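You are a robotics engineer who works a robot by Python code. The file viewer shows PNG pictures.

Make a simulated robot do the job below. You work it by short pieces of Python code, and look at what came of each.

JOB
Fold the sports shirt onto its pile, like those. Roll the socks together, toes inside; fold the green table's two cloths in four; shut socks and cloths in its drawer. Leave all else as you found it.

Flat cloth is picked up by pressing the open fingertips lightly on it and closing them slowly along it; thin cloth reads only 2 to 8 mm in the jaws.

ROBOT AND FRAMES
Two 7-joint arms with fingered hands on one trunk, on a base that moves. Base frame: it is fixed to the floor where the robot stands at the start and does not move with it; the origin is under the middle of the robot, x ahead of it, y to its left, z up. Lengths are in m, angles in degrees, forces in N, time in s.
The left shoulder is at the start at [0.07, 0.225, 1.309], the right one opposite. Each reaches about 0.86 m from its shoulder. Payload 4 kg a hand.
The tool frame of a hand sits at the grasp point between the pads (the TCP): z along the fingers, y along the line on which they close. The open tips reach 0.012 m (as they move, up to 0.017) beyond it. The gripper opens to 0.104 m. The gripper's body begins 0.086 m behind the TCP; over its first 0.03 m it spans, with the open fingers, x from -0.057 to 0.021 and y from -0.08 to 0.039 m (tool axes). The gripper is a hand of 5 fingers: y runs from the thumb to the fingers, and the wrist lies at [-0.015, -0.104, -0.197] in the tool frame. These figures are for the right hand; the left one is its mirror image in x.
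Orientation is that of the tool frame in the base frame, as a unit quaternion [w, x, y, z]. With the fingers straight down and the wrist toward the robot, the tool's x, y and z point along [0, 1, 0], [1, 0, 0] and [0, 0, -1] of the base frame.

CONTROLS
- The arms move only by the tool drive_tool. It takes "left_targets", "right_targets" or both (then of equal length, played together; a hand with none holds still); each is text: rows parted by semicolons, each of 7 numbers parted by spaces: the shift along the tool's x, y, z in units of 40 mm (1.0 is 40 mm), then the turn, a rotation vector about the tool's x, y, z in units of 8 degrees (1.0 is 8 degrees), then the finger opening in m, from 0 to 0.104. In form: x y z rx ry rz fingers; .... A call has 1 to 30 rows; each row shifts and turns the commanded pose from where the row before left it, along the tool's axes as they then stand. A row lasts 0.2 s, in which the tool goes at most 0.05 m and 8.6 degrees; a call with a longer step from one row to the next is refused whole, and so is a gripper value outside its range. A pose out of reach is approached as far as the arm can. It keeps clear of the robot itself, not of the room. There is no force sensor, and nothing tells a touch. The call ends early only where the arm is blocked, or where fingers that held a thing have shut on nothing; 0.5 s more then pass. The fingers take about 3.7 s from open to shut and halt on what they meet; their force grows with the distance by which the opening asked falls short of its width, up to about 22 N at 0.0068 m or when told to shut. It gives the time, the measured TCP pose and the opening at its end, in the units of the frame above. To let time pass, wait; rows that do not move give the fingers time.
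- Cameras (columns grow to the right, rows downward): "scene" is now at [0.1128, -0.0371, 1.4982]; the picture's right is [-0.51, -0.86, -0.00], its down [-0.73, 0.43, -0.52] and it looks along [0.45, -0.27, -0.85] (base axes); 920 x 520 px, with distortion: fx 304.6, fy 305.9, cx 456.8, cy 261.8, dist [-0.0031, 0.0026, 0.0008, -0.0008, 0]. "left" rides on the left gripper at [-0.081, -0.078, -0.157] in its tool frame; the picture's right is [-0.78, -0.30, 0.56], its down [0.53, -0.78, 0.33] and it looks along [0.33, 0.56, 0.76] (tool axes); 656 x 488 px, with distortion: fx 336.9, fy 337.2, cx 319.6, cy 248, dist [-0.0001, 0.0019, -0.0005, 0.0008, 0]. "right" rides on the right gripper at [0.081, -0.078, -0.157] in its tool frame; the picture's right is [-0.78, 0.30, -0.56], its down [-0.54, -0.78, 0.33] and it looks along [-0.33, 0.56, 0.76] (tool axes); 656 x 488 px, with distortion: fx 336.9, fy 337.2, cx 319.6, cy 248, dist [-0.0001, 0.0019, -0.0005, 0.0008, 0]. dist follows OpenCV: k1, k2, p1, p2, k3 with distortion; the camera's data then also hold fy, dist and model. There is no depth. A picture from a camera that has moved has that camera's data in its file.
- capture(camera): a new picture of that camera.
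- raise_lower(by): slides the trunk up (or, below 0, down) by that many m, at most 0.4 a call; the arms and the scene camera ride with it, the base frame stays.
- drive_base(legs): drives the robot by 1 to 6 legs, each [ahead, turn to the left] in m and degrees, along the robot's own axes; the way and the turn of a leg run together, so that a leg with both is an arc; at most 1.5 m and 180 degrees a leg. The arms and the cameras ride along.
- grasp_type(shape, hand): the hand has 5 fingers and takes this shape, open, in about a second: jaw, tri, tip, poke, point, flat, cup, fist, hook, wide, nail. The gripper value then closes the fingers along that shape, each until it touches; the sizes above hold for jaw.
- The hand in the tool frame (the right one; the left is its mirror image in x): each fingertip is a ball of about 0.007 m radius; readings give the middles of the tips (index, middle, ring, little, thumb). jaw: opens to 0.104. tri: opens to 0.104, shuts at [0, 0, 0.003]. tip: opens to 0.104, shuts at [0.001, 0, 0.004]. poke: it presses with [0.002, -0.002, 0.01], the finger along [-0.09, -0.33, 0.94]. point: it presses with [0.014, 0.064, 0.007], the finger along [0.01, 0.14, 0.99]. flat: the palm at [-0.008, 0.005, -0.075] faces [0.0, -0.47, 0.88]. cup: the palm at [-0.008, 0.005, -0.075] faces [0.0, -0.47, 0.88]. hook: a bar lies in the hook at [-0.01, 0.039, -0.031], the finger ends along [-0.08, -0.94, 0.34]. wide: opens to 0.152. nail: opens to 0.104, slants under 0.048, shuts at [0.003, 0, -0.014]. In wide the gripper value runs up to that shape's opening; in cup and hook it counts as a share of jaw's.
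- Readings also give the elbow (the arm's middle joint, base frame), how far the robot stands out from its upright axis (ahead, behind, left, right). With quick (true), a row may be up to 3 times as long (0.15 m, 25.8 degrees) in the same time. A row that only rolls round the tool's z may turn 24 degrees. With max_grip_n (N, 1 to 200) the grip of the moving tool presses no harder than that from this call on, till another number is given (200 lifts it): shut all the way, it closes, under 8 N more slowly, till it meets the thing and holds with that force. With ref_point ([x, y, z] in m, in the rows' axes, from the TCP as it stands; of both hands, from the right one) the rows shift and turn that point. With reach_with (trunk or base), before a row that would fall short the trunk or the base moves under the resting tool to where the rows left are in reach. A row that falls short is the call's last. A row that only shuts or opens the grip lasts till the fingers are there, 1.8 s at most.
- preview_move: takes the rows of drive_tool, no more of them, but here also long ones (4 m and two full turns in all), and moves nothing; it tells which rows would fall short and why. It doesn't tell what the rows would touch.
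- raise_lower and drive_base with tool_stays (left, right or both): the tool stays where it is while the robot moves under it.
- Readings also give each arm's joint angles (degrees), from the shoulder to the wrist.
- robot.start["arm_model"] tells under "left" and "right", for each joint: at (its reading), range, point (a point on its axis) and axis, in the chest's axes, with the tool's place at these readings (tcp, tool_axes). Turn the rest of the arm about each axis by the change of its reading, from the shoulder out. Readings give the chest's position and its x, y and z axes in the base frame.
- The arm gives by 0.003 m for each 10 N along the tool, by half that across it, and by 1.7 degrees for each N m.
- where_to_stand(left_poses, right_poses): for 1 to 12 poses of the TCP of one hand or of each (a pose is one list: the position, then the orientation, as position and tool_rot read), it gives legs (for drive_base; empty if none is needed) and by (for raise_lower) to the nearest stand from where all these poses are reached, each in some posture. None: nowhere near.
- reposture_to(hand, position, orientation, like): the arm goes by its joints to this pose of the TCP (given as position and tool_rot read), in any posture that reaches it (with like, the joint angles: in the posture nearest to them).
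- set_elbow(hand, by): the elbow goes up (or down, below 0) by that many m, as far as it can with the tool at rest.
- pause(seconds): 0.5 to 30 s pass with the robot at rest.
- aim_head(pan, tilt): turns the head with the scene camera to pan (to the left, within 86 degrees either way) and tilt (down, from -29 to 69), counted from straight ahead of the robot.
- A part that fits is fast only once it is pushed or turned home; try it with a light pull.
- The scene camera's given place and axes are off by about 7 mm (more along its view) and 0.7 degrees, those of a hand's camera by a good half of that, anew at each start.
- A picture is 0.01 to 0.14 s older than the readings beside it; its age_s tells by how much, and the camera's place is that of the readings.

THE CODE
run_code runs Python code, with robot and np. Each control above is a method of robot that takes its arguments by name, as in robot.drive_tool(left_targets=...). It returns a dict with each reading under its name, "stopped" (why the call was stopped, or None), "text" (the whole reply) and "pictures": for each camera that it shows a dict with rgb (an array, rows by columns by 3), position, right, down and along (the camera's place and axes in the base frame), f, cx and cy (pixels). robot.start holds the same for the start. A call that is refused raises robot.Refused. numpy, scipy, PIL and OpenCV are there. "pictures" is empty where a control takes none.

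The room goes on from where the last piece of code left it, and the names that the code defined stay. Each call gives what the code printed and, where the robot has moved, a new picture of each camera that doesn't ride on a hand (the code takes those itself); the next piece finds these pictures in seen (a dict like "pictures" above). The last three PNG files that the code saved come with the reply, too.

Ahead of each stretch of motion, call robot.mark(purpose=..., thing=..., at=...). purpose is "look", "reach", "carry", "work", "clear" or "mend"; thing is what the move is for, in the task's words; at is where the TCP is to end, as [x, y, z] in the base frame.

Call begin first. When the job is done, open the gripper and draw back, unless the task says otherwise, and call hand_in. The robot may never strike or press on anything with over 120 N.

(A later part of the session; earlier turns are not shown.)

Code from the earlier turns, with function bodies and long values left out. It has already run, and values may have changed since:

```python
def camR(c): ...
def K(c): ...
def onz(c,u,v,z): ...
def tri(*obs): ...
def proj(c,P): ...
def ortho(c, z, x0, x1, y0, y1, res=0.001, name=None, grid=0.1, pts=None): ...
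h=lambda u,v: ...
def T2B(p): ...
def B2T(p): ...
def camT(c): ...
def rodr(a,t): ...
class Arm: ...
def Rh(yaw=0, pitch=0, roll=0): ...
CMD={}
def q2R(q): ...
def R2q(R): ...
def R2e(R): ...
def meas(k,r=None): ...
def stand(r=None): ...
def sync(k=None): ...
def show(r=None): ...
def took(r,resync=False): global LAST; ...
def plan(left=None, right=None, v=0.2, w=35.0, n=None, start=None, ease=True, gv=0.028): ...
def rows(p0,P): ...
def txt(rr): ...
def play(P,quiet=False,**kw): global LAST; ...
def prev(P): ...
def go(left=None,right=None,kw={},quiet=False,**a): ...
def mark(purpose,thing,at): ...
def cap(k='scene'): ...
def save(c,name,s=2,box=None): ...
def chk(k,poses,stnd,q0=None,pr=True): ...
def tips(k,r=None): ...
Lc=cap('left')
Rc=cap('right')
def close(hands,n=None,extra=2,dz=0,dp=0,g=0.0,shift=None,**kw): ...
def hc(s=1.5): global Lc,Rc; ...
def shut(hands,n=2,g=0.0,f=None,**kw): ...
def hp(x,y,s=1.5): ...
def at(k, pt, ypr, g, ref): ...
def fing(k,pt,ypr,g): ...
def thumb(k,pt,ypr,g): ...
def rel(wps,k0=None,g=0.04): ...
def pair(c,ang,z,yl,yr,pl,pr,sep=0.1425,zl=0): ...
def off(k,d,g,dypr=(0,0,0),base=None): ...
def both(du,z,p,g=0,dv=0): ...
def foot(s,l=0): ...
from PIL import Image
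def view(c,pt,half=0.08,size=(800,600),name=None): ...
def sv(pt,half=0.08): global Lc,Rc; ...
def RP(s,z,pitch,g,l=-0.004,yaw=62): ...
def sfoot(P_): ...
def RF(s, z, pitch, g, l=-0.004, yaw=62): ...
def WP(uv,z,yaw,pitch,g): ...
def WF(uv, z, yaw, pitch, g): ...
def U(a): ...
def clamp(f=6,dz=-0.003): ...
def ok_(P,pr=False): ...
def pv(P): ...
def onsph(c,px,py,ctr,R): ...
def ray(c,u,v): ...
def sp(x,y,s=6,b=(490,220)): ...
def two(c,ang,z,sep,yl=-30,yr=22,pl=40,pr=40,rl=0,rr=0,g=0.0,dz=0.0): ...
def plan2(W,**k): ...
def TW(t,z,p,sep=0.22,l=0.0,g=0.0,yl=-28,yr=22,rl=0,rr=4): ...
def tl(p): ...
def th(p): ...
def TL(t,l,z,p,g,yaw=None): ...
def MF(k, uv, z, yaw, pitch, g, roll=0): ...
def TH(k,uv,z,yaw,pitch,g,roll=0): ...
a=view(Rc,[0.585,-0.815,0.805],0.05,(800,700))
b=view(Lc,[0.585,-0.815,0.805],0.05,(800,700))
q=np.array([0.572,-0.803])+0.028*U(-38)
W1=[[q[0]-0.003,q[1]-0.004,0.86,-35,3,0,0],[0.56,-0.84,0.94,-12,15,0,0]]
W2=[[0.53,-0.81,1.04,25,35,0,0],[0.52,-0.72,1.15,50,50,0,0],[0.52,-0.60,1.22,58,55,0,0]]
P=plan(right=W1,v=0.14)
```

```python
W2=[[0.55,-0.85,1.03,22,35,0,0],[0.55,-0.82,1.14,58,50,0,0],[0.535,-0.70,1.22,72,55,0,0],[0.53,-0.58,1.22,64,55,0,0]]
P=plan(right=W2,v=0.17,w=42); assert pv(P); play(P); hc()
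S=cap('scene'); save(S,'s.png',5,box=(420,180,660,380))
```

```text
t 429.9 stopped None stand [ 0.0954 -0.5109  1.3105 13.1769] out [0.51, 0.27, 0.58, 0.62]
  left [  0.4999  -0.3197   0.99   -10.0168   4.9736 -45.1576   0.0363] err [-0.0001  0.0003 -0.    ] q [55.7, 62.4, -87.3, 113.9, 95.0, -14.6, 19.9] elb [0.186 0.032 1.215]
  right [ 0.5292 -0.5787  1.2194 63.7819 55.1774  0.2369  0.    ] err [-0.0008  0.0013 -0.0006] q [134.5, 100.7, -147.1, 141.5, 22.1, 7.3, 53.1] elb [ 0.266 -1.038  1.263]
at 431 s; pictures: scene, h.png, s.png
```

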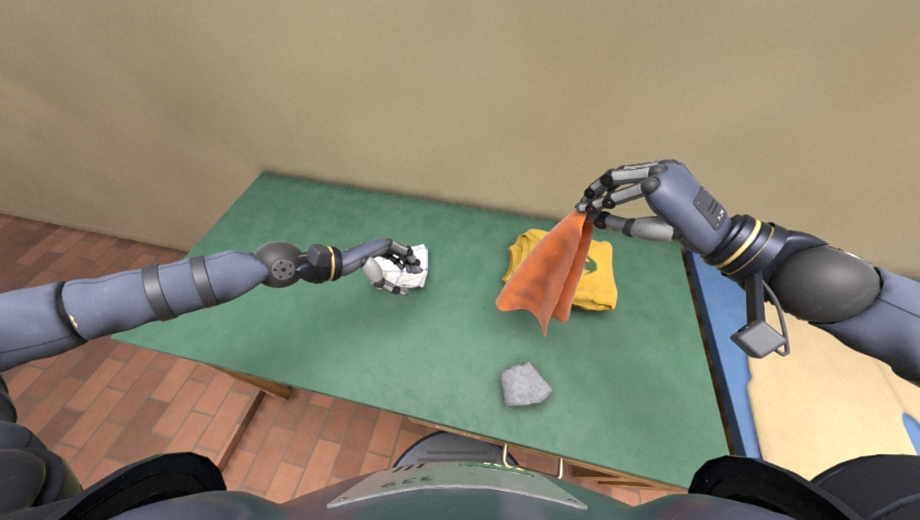

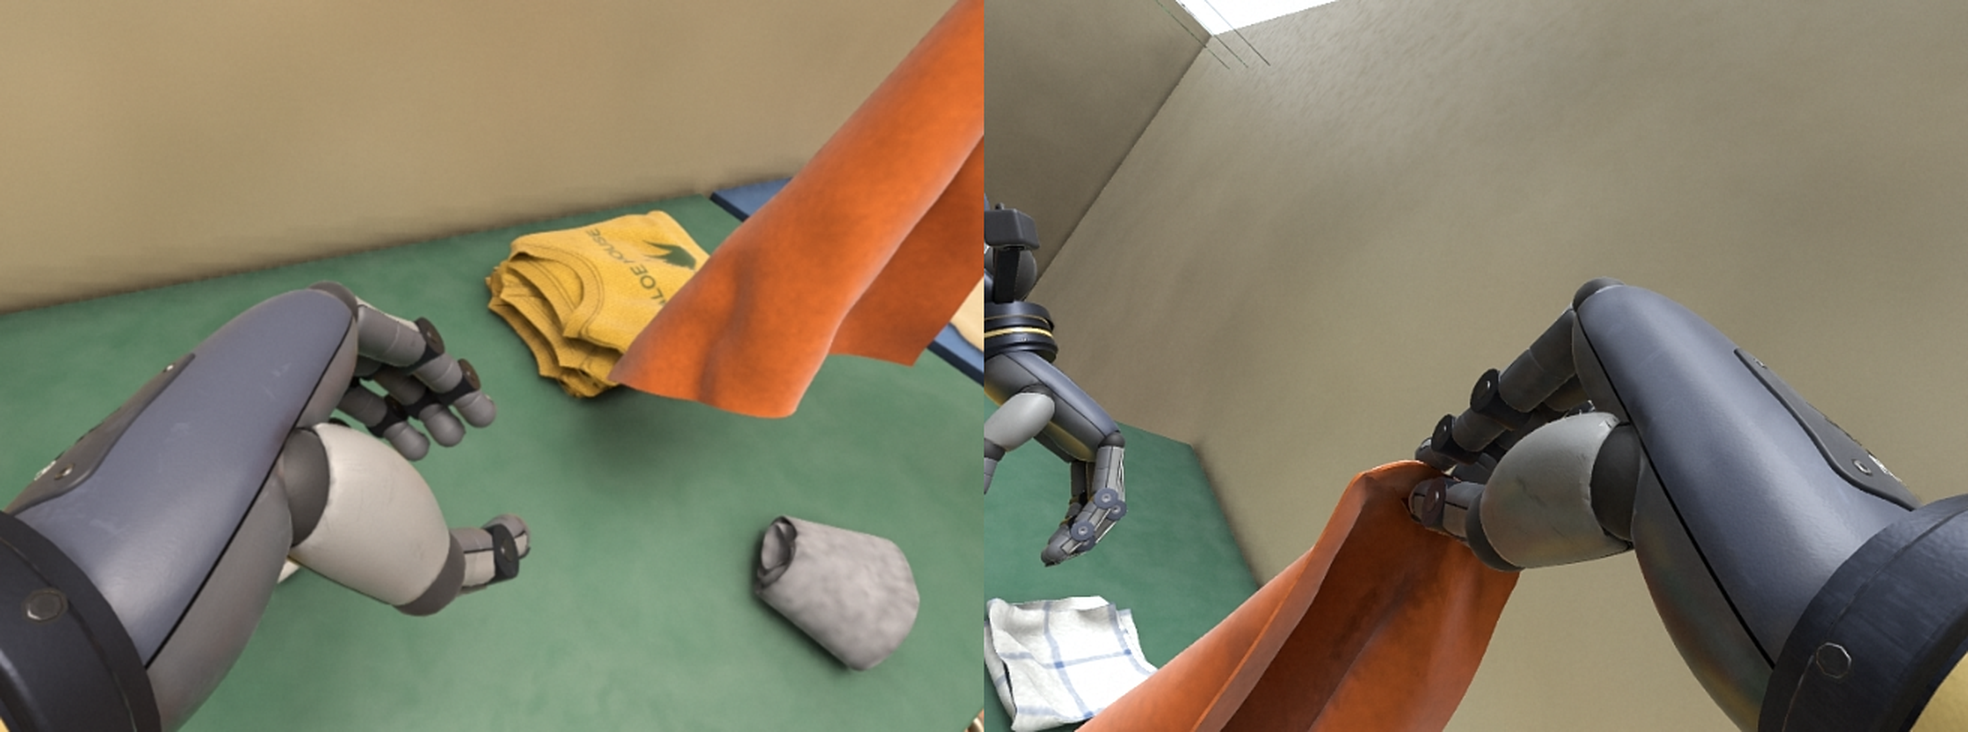

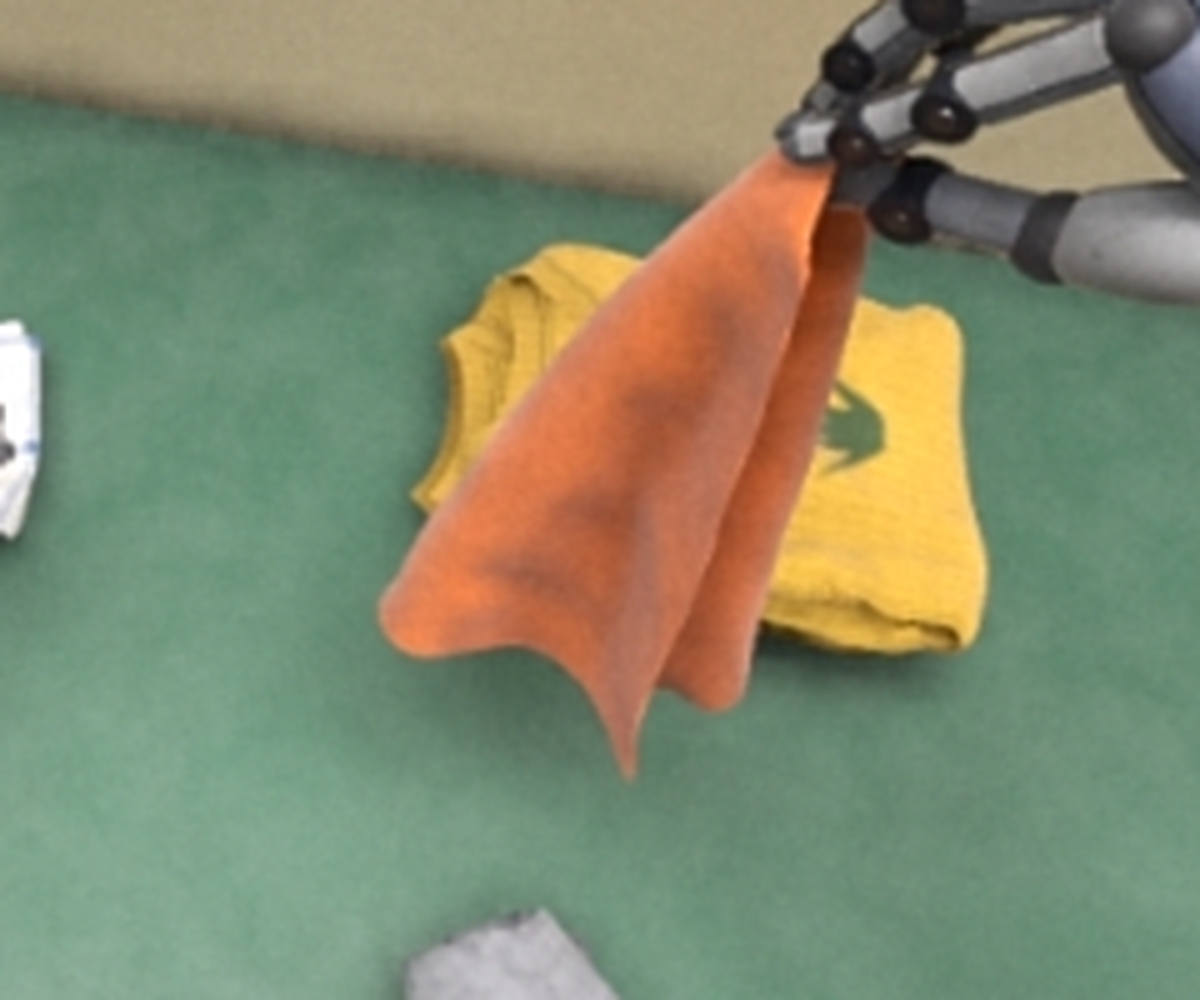

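```python
hc(); S=cap('scene'); save(S,'s.png',5,box=(420,180,660,380))
def sp(x,y,s=5,b=(420,180)): return (S,b[0]+x/s-0.5+0.5/s,b[1]+y/s-0.5+0.5/s)
print('R',tri(hp(912,366),sp(631,780)))
print('valley',tri(hp(832,353),sp(530,650)))
print('bump',tri(hp(790,416),sp(395,640)))
print('C',onsph(*hp(610,378),meas('right')[:3],0.33))
```

```text
R (array([ 0.4647, -0.5931,  0.9707]), [0.0042, 0.0042])
valley (array([ 0.4972, -0.5499,  0.9761]), [0.0034, 0.0034])
bump (array([ 0.4849, -0.4979,  0.969 ]), [0.0109, 0.0109])
C (array([ 0.567, -0.468,  0.911]), array([ 0.437, -0.278,  1.12 ]))
at 433 s; pictures: h.png, s.png
```

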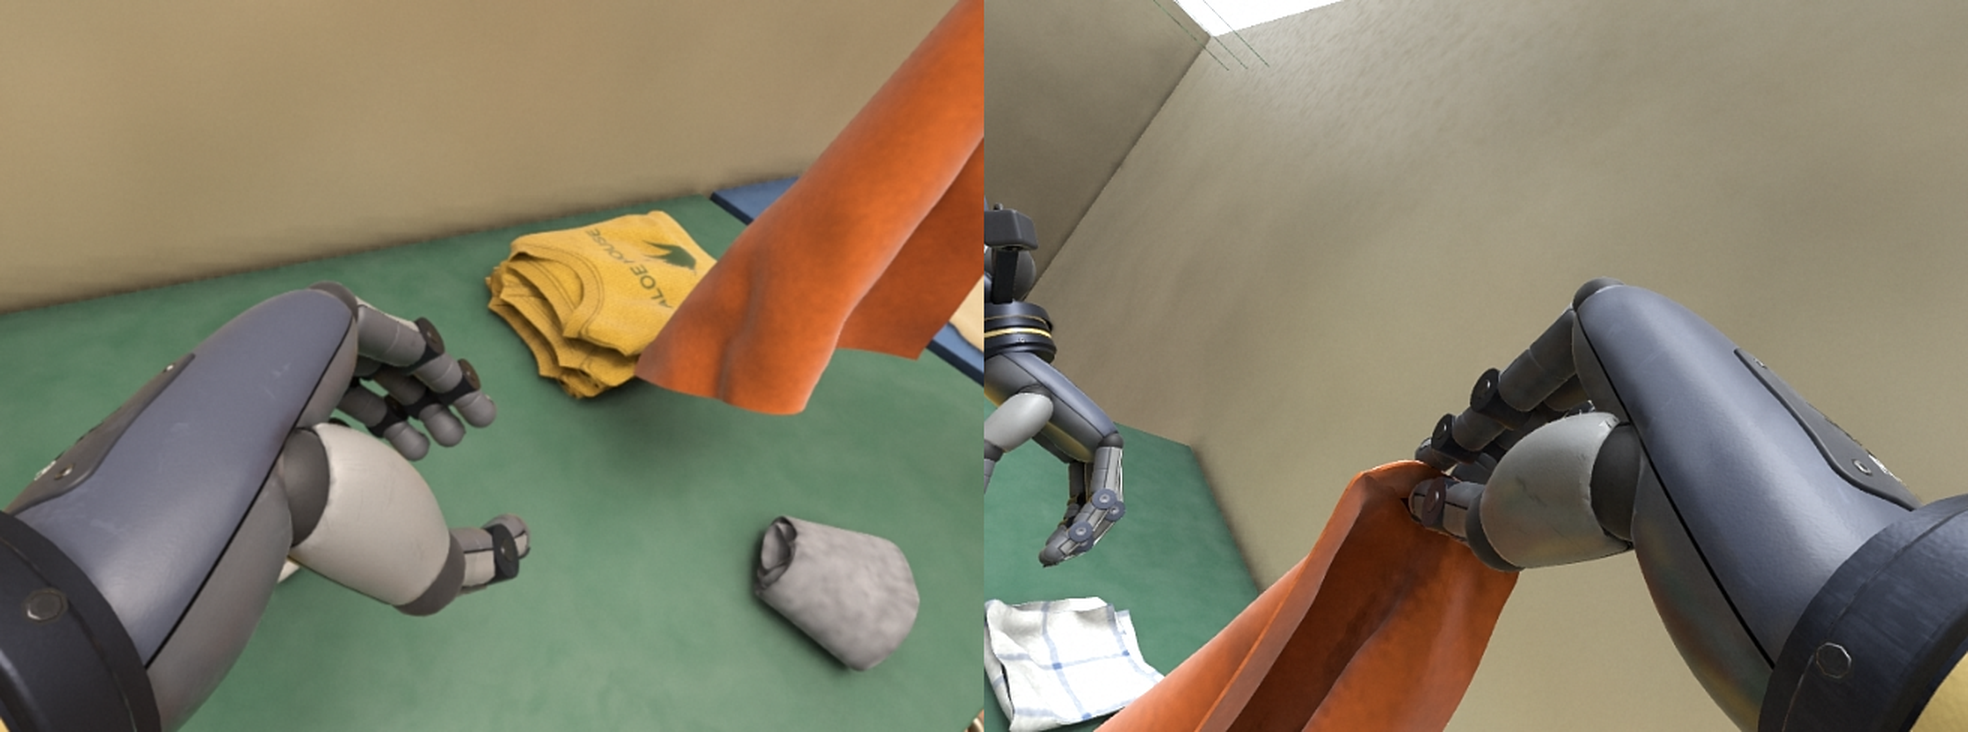

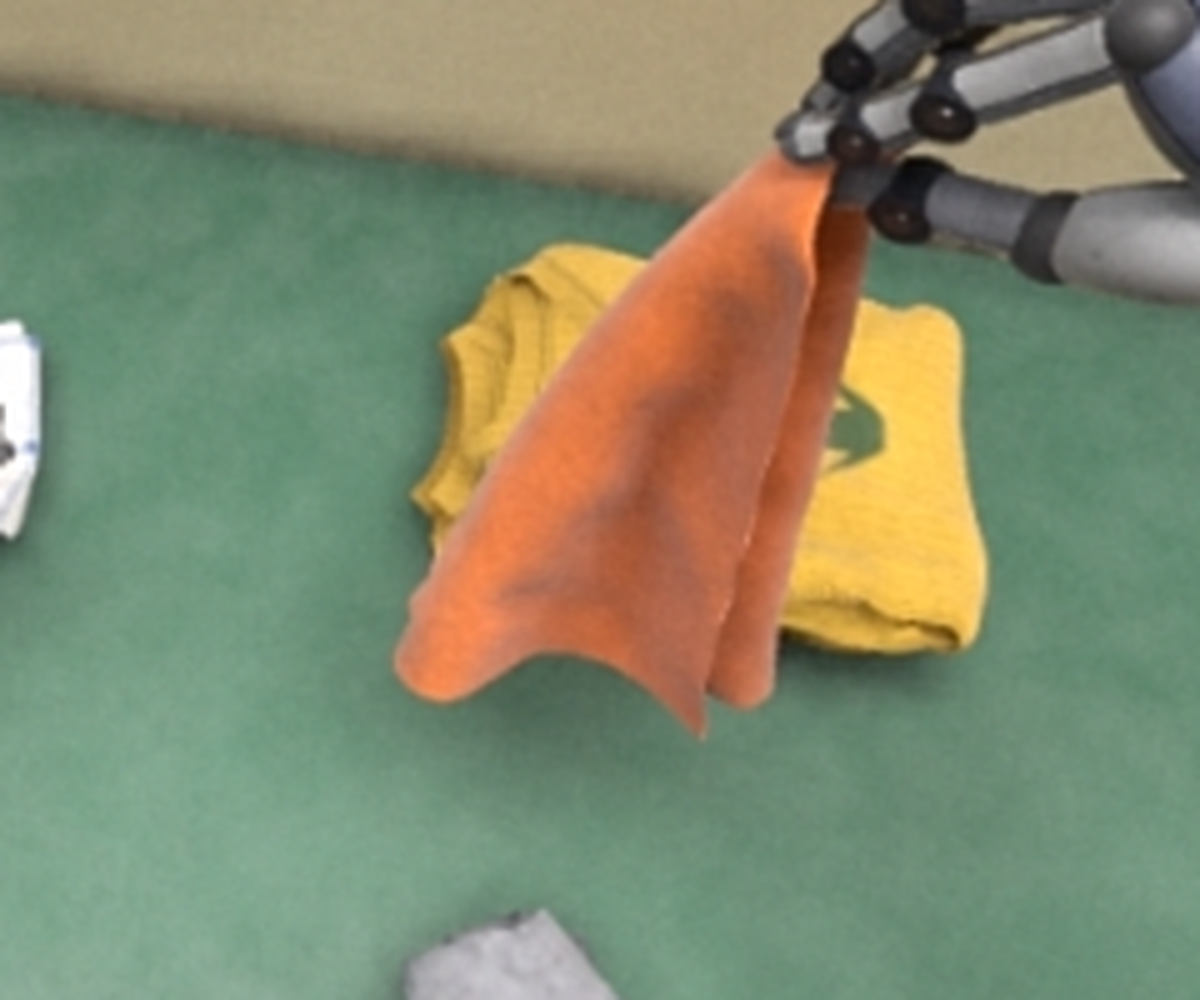

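```python
for tgt in ([0.62,-0.50,1.21,0,50,0,0],[0.62,-0.52,1.21,-10,45,0,0],[0.62,-0.52,1.21,-20,40,0,0],[0.64,-0.55,1.22,-25,45,0,0]):
    mid=[0.60,-0.52,1.22,35,52,0,0]
    print(tgt,pv(plan(right=[mid,tgt],v=0.15,w=35)))
for Lw in ([0.55,-0.40,0.985,45,0,-70,0.04],[0.55,-0.40,0.985,30,0,-70,0.04],[0.57,-0.45,0.985,55,0,-65,0.04]):
    print(Lw,pv(plan(left=[Lw],v=0.15,w=35)))
```

```text
['right hand would fall short: row 4, 5, 6, 7, 8, 9, 10, 11 (row 4: joint 4 at its end (1 is at the shoulder); short by 0.018 m and 7.0 degrees; another posture of the arm reaches the last pose; with reach_with the robot looks for a']
[0.62, -0.5, 1.21, 0, 50, 0, 0] False
['right hand would fall short: row 4, 5, 6, 7, 8, 9, 10, 11, 12 (row 4: joint 4 at its end (1 is at the shoulder); short by 0.019 m and 7.0 degrees; another posture of the arm reaches the last pose; with reach_with the robot looks f']
[0.62, -0.52, 1.21, -10, 45, 0, 0] False
['right hand would fall short: row 4, 5, 6, 7, 8, 9, 10, 11, 12, 13, 14 (row 4: joint 4 at its end (1 is at the shoulder); short by 0.02 m and 7.0 degrees; another posture of the arm reaches the last pose; with reach_with the robot ']
[0.62, -0.52, 1.21, -20, 40, 0, 0] False
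['right hand would fall short: row 3, 4, 5, 6, 7, 8, 9, 10, 11, 12, 13, 14 (row 3: joint 4 at its end (1 is at the shoulder); short by 0.015 m and 4.0 degrees; another posture of the arm reaches the last pose; with reach_with the ro']
[0.64, -0.55, 1.22, -25, 45, 0, 0] False
[0.55, -0.4, 0.985, 45, 0, -70, 0.04] True
[0.55, -0.4, 0.985, 30, 0, -70, 0.04] True
[0.57, -0.45, 0.985, 55, 0, -65, 0.04] True
at 436 s; pictures: scene
```

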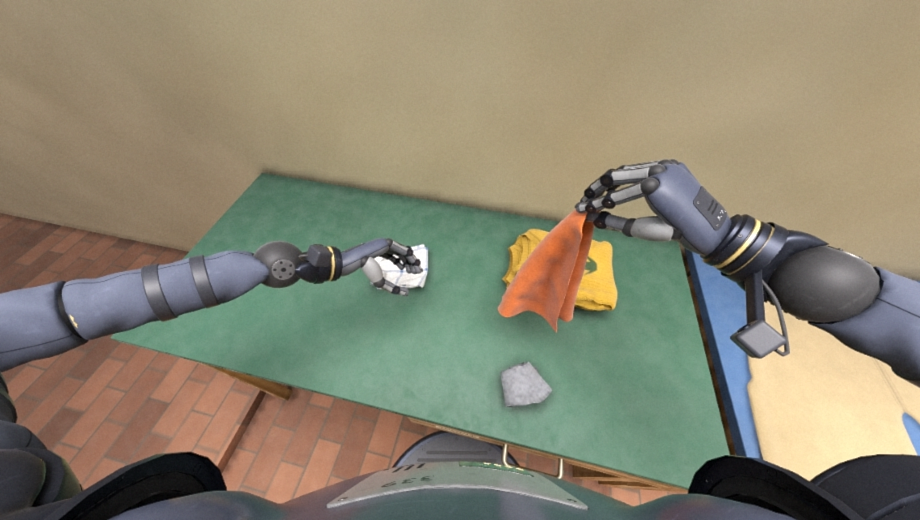

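```python
took(robot.drive_base(legs=[[-0.12,0]],tool_stays='both'),resync=True)
print(stand(),CMD)
CMD['right'][6]=0.0
for tgt in ([0.55,-0.49,1.21,0,50,0,0],[0.55,-0.50,1.21,-10,45,0,0],[0.55,-0.52,1.21,-20,40,0,0],[0.55,-0.50,1.21,-25,30,0,0]):
    mid=[0.54,-0.52,1.22,35,52,0,0]
    print(tgt,pv(plan(right=[mid,tgt],v=0.15,w=35)))
for Lw in ([0.50,-0.42,0.985,45,0,-70,0.04],[0.50,-0.42,0.985,60,0,-65,0.04],[0.50,-0.45,0.985,70,0,-65,0.04]):
    print(Lw,pv(plan(left=[Lw],v=0.15,w=35)))
```

```text
t 439.1 stopped None stand [-0.0198 -0.538   1.3095 13.1691] out [0.63, 0.27, 0.53, 0.61]
  left [  0.5015  -0.3196   0.9897 -10.1163   4.927  -45.2571   0.0363] err [0. 0. 0.] q [56.0, 47.9, -75.8, 88.2, 115.0, -29.2, -1.2] elb [ 0.136 -0.033  1.182]
  right [ 0.5315 -0.579   1.2188 64.2762 54.8883 -0.1727  0.    ] err [0. 0. 0.] q [124.0, 70.6, -142.0, 119.7, 73.7, 25.0, 14.8] elb [ 0.275 -1.015  1.364]
[-0.0198 -0.538   1.3095 13.1691] {'left': array([  0.5015,  -0.3196,   0.9897, -10.1163,   4.927 , -45.2571,   0.036 ]), 'right': array([ 0.5315, -0.579 ,  1.2188, 64.2762, 54.8883, -0.1727,  0.    ])}
[0.55, -0.49, 1.21, 0, 50, 0, 0] True
[0.55, -0.5, 1.21, -10, 45, 0, 0] True
[0.55, -0.52, 1.21, -20, 40, 0, 0] True
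[0.55, -0.5, 1.21, -25, 30, 0, 0] True
[0.5, -0.42, 0.985, 45, 0, -70, 0.04] True
[0.5, -0.42, 0.985, 60, 0, -65, 0.04] True
[0.5, -0.45, 0.985, 70, 0, -65, 0.04] True
at 439 s; pictures: scene
```

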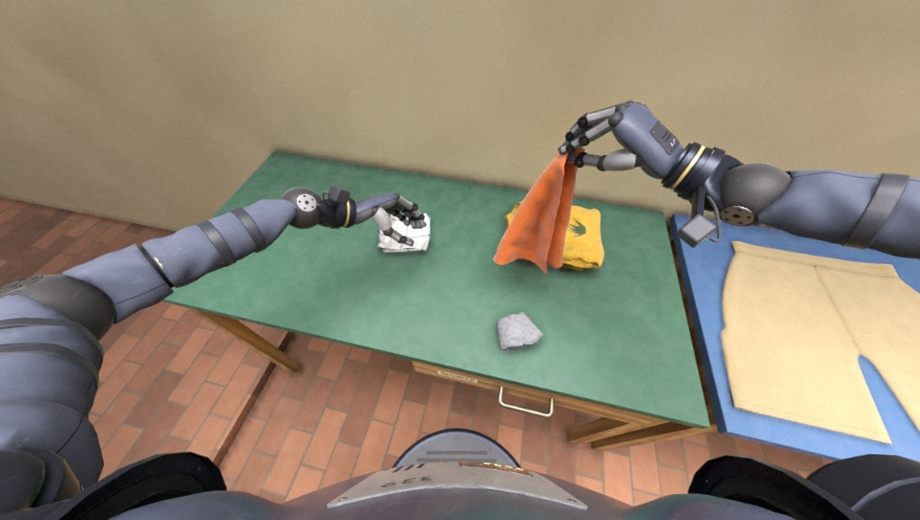

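```python
mark('reach','orange cloth',[0.52,-0.46,0.985])
P=plan(right=[[0.54,-0.54,1.22,35,52,0,0],[0.55,-0.53,1.22,-6,46,0,0]],left=[[0.47,-0.33,0.99,15,2,-58,0.04],[0.44,-0.37,0.99,45,0,-70,0.044]],v=0.12,w=28); assert pv(P); play(P)
robot.pause(seconds=1.5)
hc(); S=cap('scene'); save(S,'s.png',5,box=(400,130,640,330))
```

```text
['right hand would fall short: row 8, 9, 10, 11, 12, 13, 14 (row 8: joint 3, 5 at its end (1 is at the shoulder); short by 0.002 m and 4.0 degrees; another posture of the arm reaches the last pose; with reach_with the robot looks fo']
Traceback (most recent call last):
  File "code153", line 2, in <module>
    P=plan(right=[[0.54,-0.54,1.22,35,52,0,0],[0.55,-0.53,1.22,-6,46,0,0]],left=[[0.47,-0.33,0.99,15,2,-58,0.04],[0.44,-0.37,0.99,45,0,-70,0.044]],v=0.12,w=28); assert pv(P); play(P)
                                                                                                                                                                        ~~^^^
AssertionError
at 439 s; pictures: scene
```

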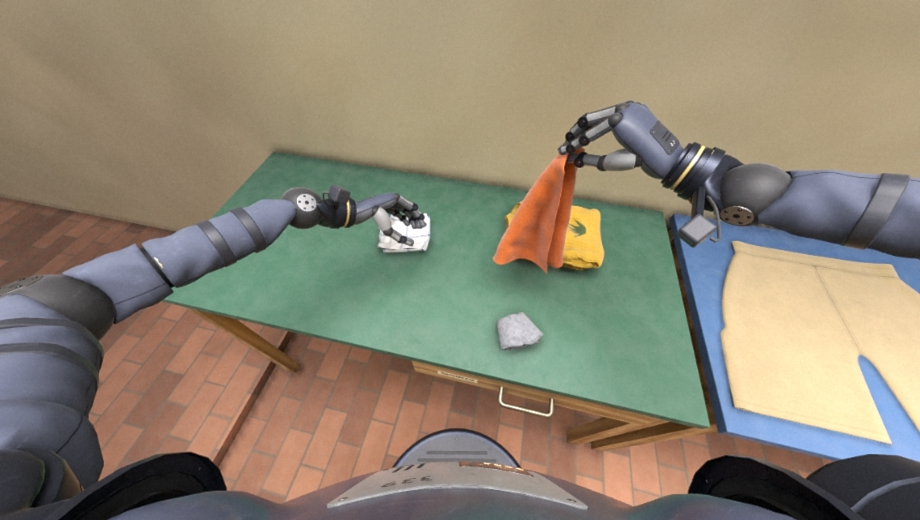

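```python
took(robot.set_elbow(hand='right',by=-0.3))
P=plan(right=[[0.54,-0.54,1.22,35,52,0,0],[0.55,-0.52,1.22,-6,46,0,0]],left=[[0.47,-0.33,0.99,15,2,-58,0.04],[0.44,-0.37,0.99,45,0,-70,0.044]],v=0.12,w=28); ok=pv(P); print(ok)
if ok:
    play(P)
    hc(); S=cap('scene'); save(S,'s.png',5,box=(400,130,640,330))
```

```text
t 443.4 stopped None stand [-0.0206 -0.5382  1.3095 13.1641] out [0.63, 0.27, 0.53, 0.61]
  left [  0.5009  -0.3197   0.9901 -10.0168   4.9736 -45.1576   0.0363] err [-0.0006 -0.      0.0004] q [56.0, 47.9, -75.9, 88.2, 115.1, -29.1, -1.2] elb [ 0.136 -0.032  1.182]
  right [ 0.5307 -0.5792  1.2193 64.3677 54.8971 -0.3489  0.    ] err [-0.0008 -0.0002  0.0005] q [47.6, 74.4, -54.0, 119.7, -3.6, 9.2, 81.9] elb [ 0.253 -1.027  1.248]
True
t 446.8 stopped None stand [-0.0207 -0.5381  1.309  13.1641] out [0.58, 0.27, 0.38, 0.41]
  left [  0.4391  -0.3695   0.9898  44.945   -0.0865 -69.8029   0.0433] err [-0.0009  0.0005 -0.0002] q [-11.2, 16.2, -23.0, 120.3, -6.9, -30.6, 95.1] elb [-0.066 -0.231  0.992]
  right [ 0.5491 -0.5201  1.221  -6.2374 45.8729  0.3546  0.    ] err [-0.0009 -0.0001  0.001 ] q [59.7, 23.7, -65.0, 125.5, -19.5, -112.0, 66.6] elb [ 0.389 -0.793  1.16 ]
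at 448 s; pictures: scene, h.png, s.png
```

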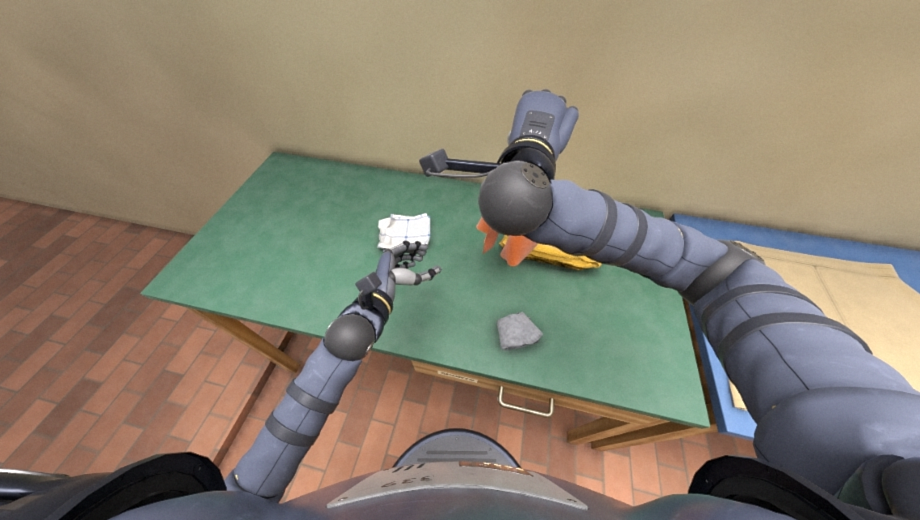

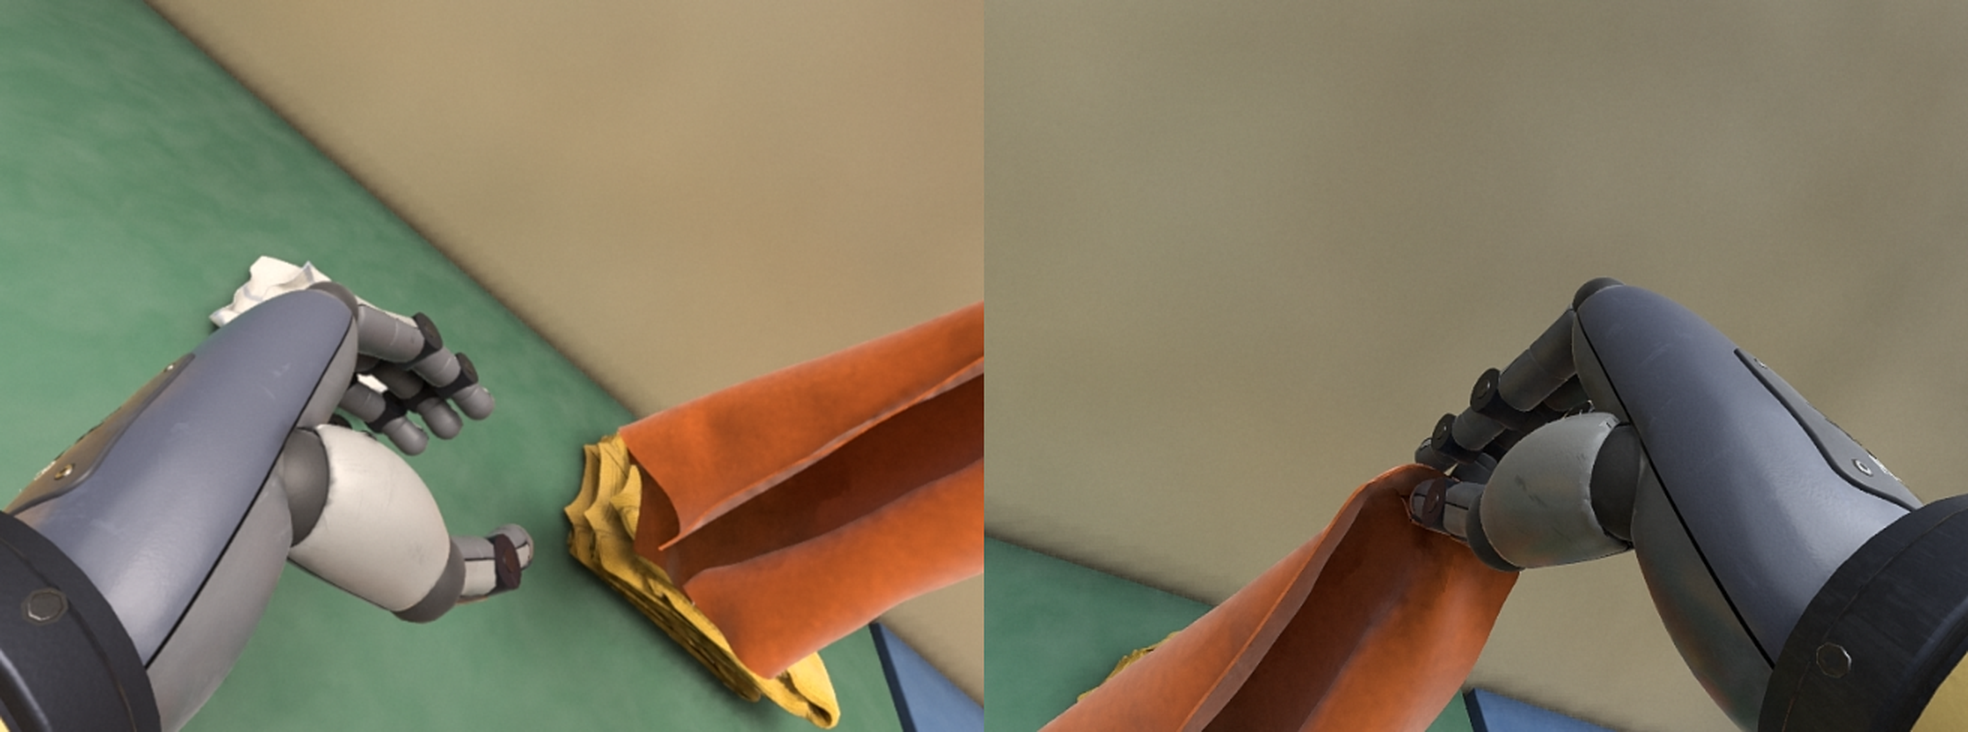

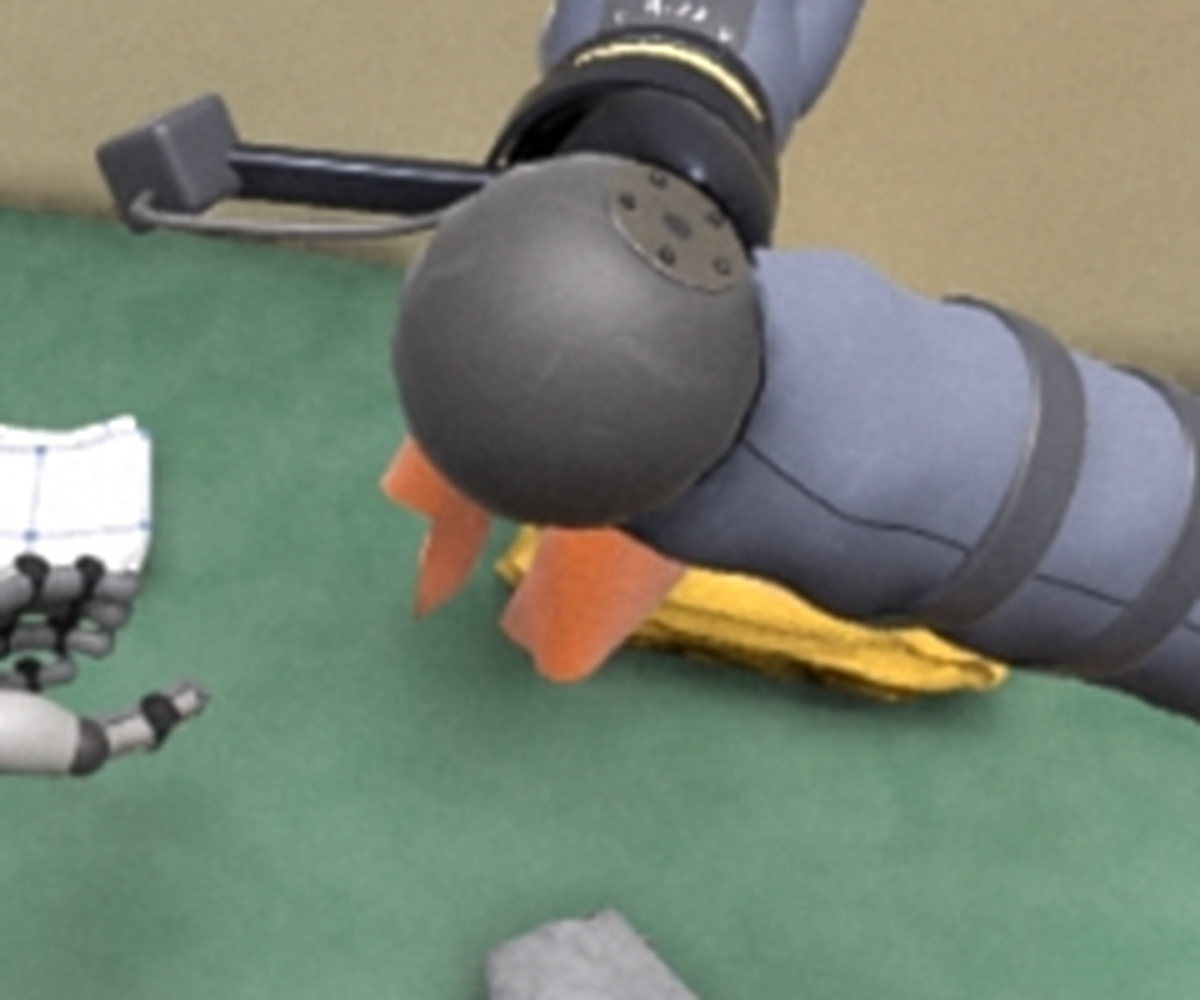

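```python
def sp(x,y,s=5,b=(400,130)): return (S,b[0]+x/s-0.5+0.5/s,b[1]+y/s-0.5+0.5/s)
print('R0',tri(hp(658,550),sp(416,618)), 'bump',tri(hp(619,432),sp(382,487)))
robot.pause(seconds=2.0)
hc(); S=cap('scene'); save(S,'s.png',5,box=(400,130,640,330))
```

```text
R0 (array([ 0.501 , -0.4742,  0.9663]), [0.0024, 0.0024]) bump (array([ 0.5823, -0.4437,  0.9559]), [0.0016, 0.0016])
at 450 s; pictures: scene, h.png, s.png
```

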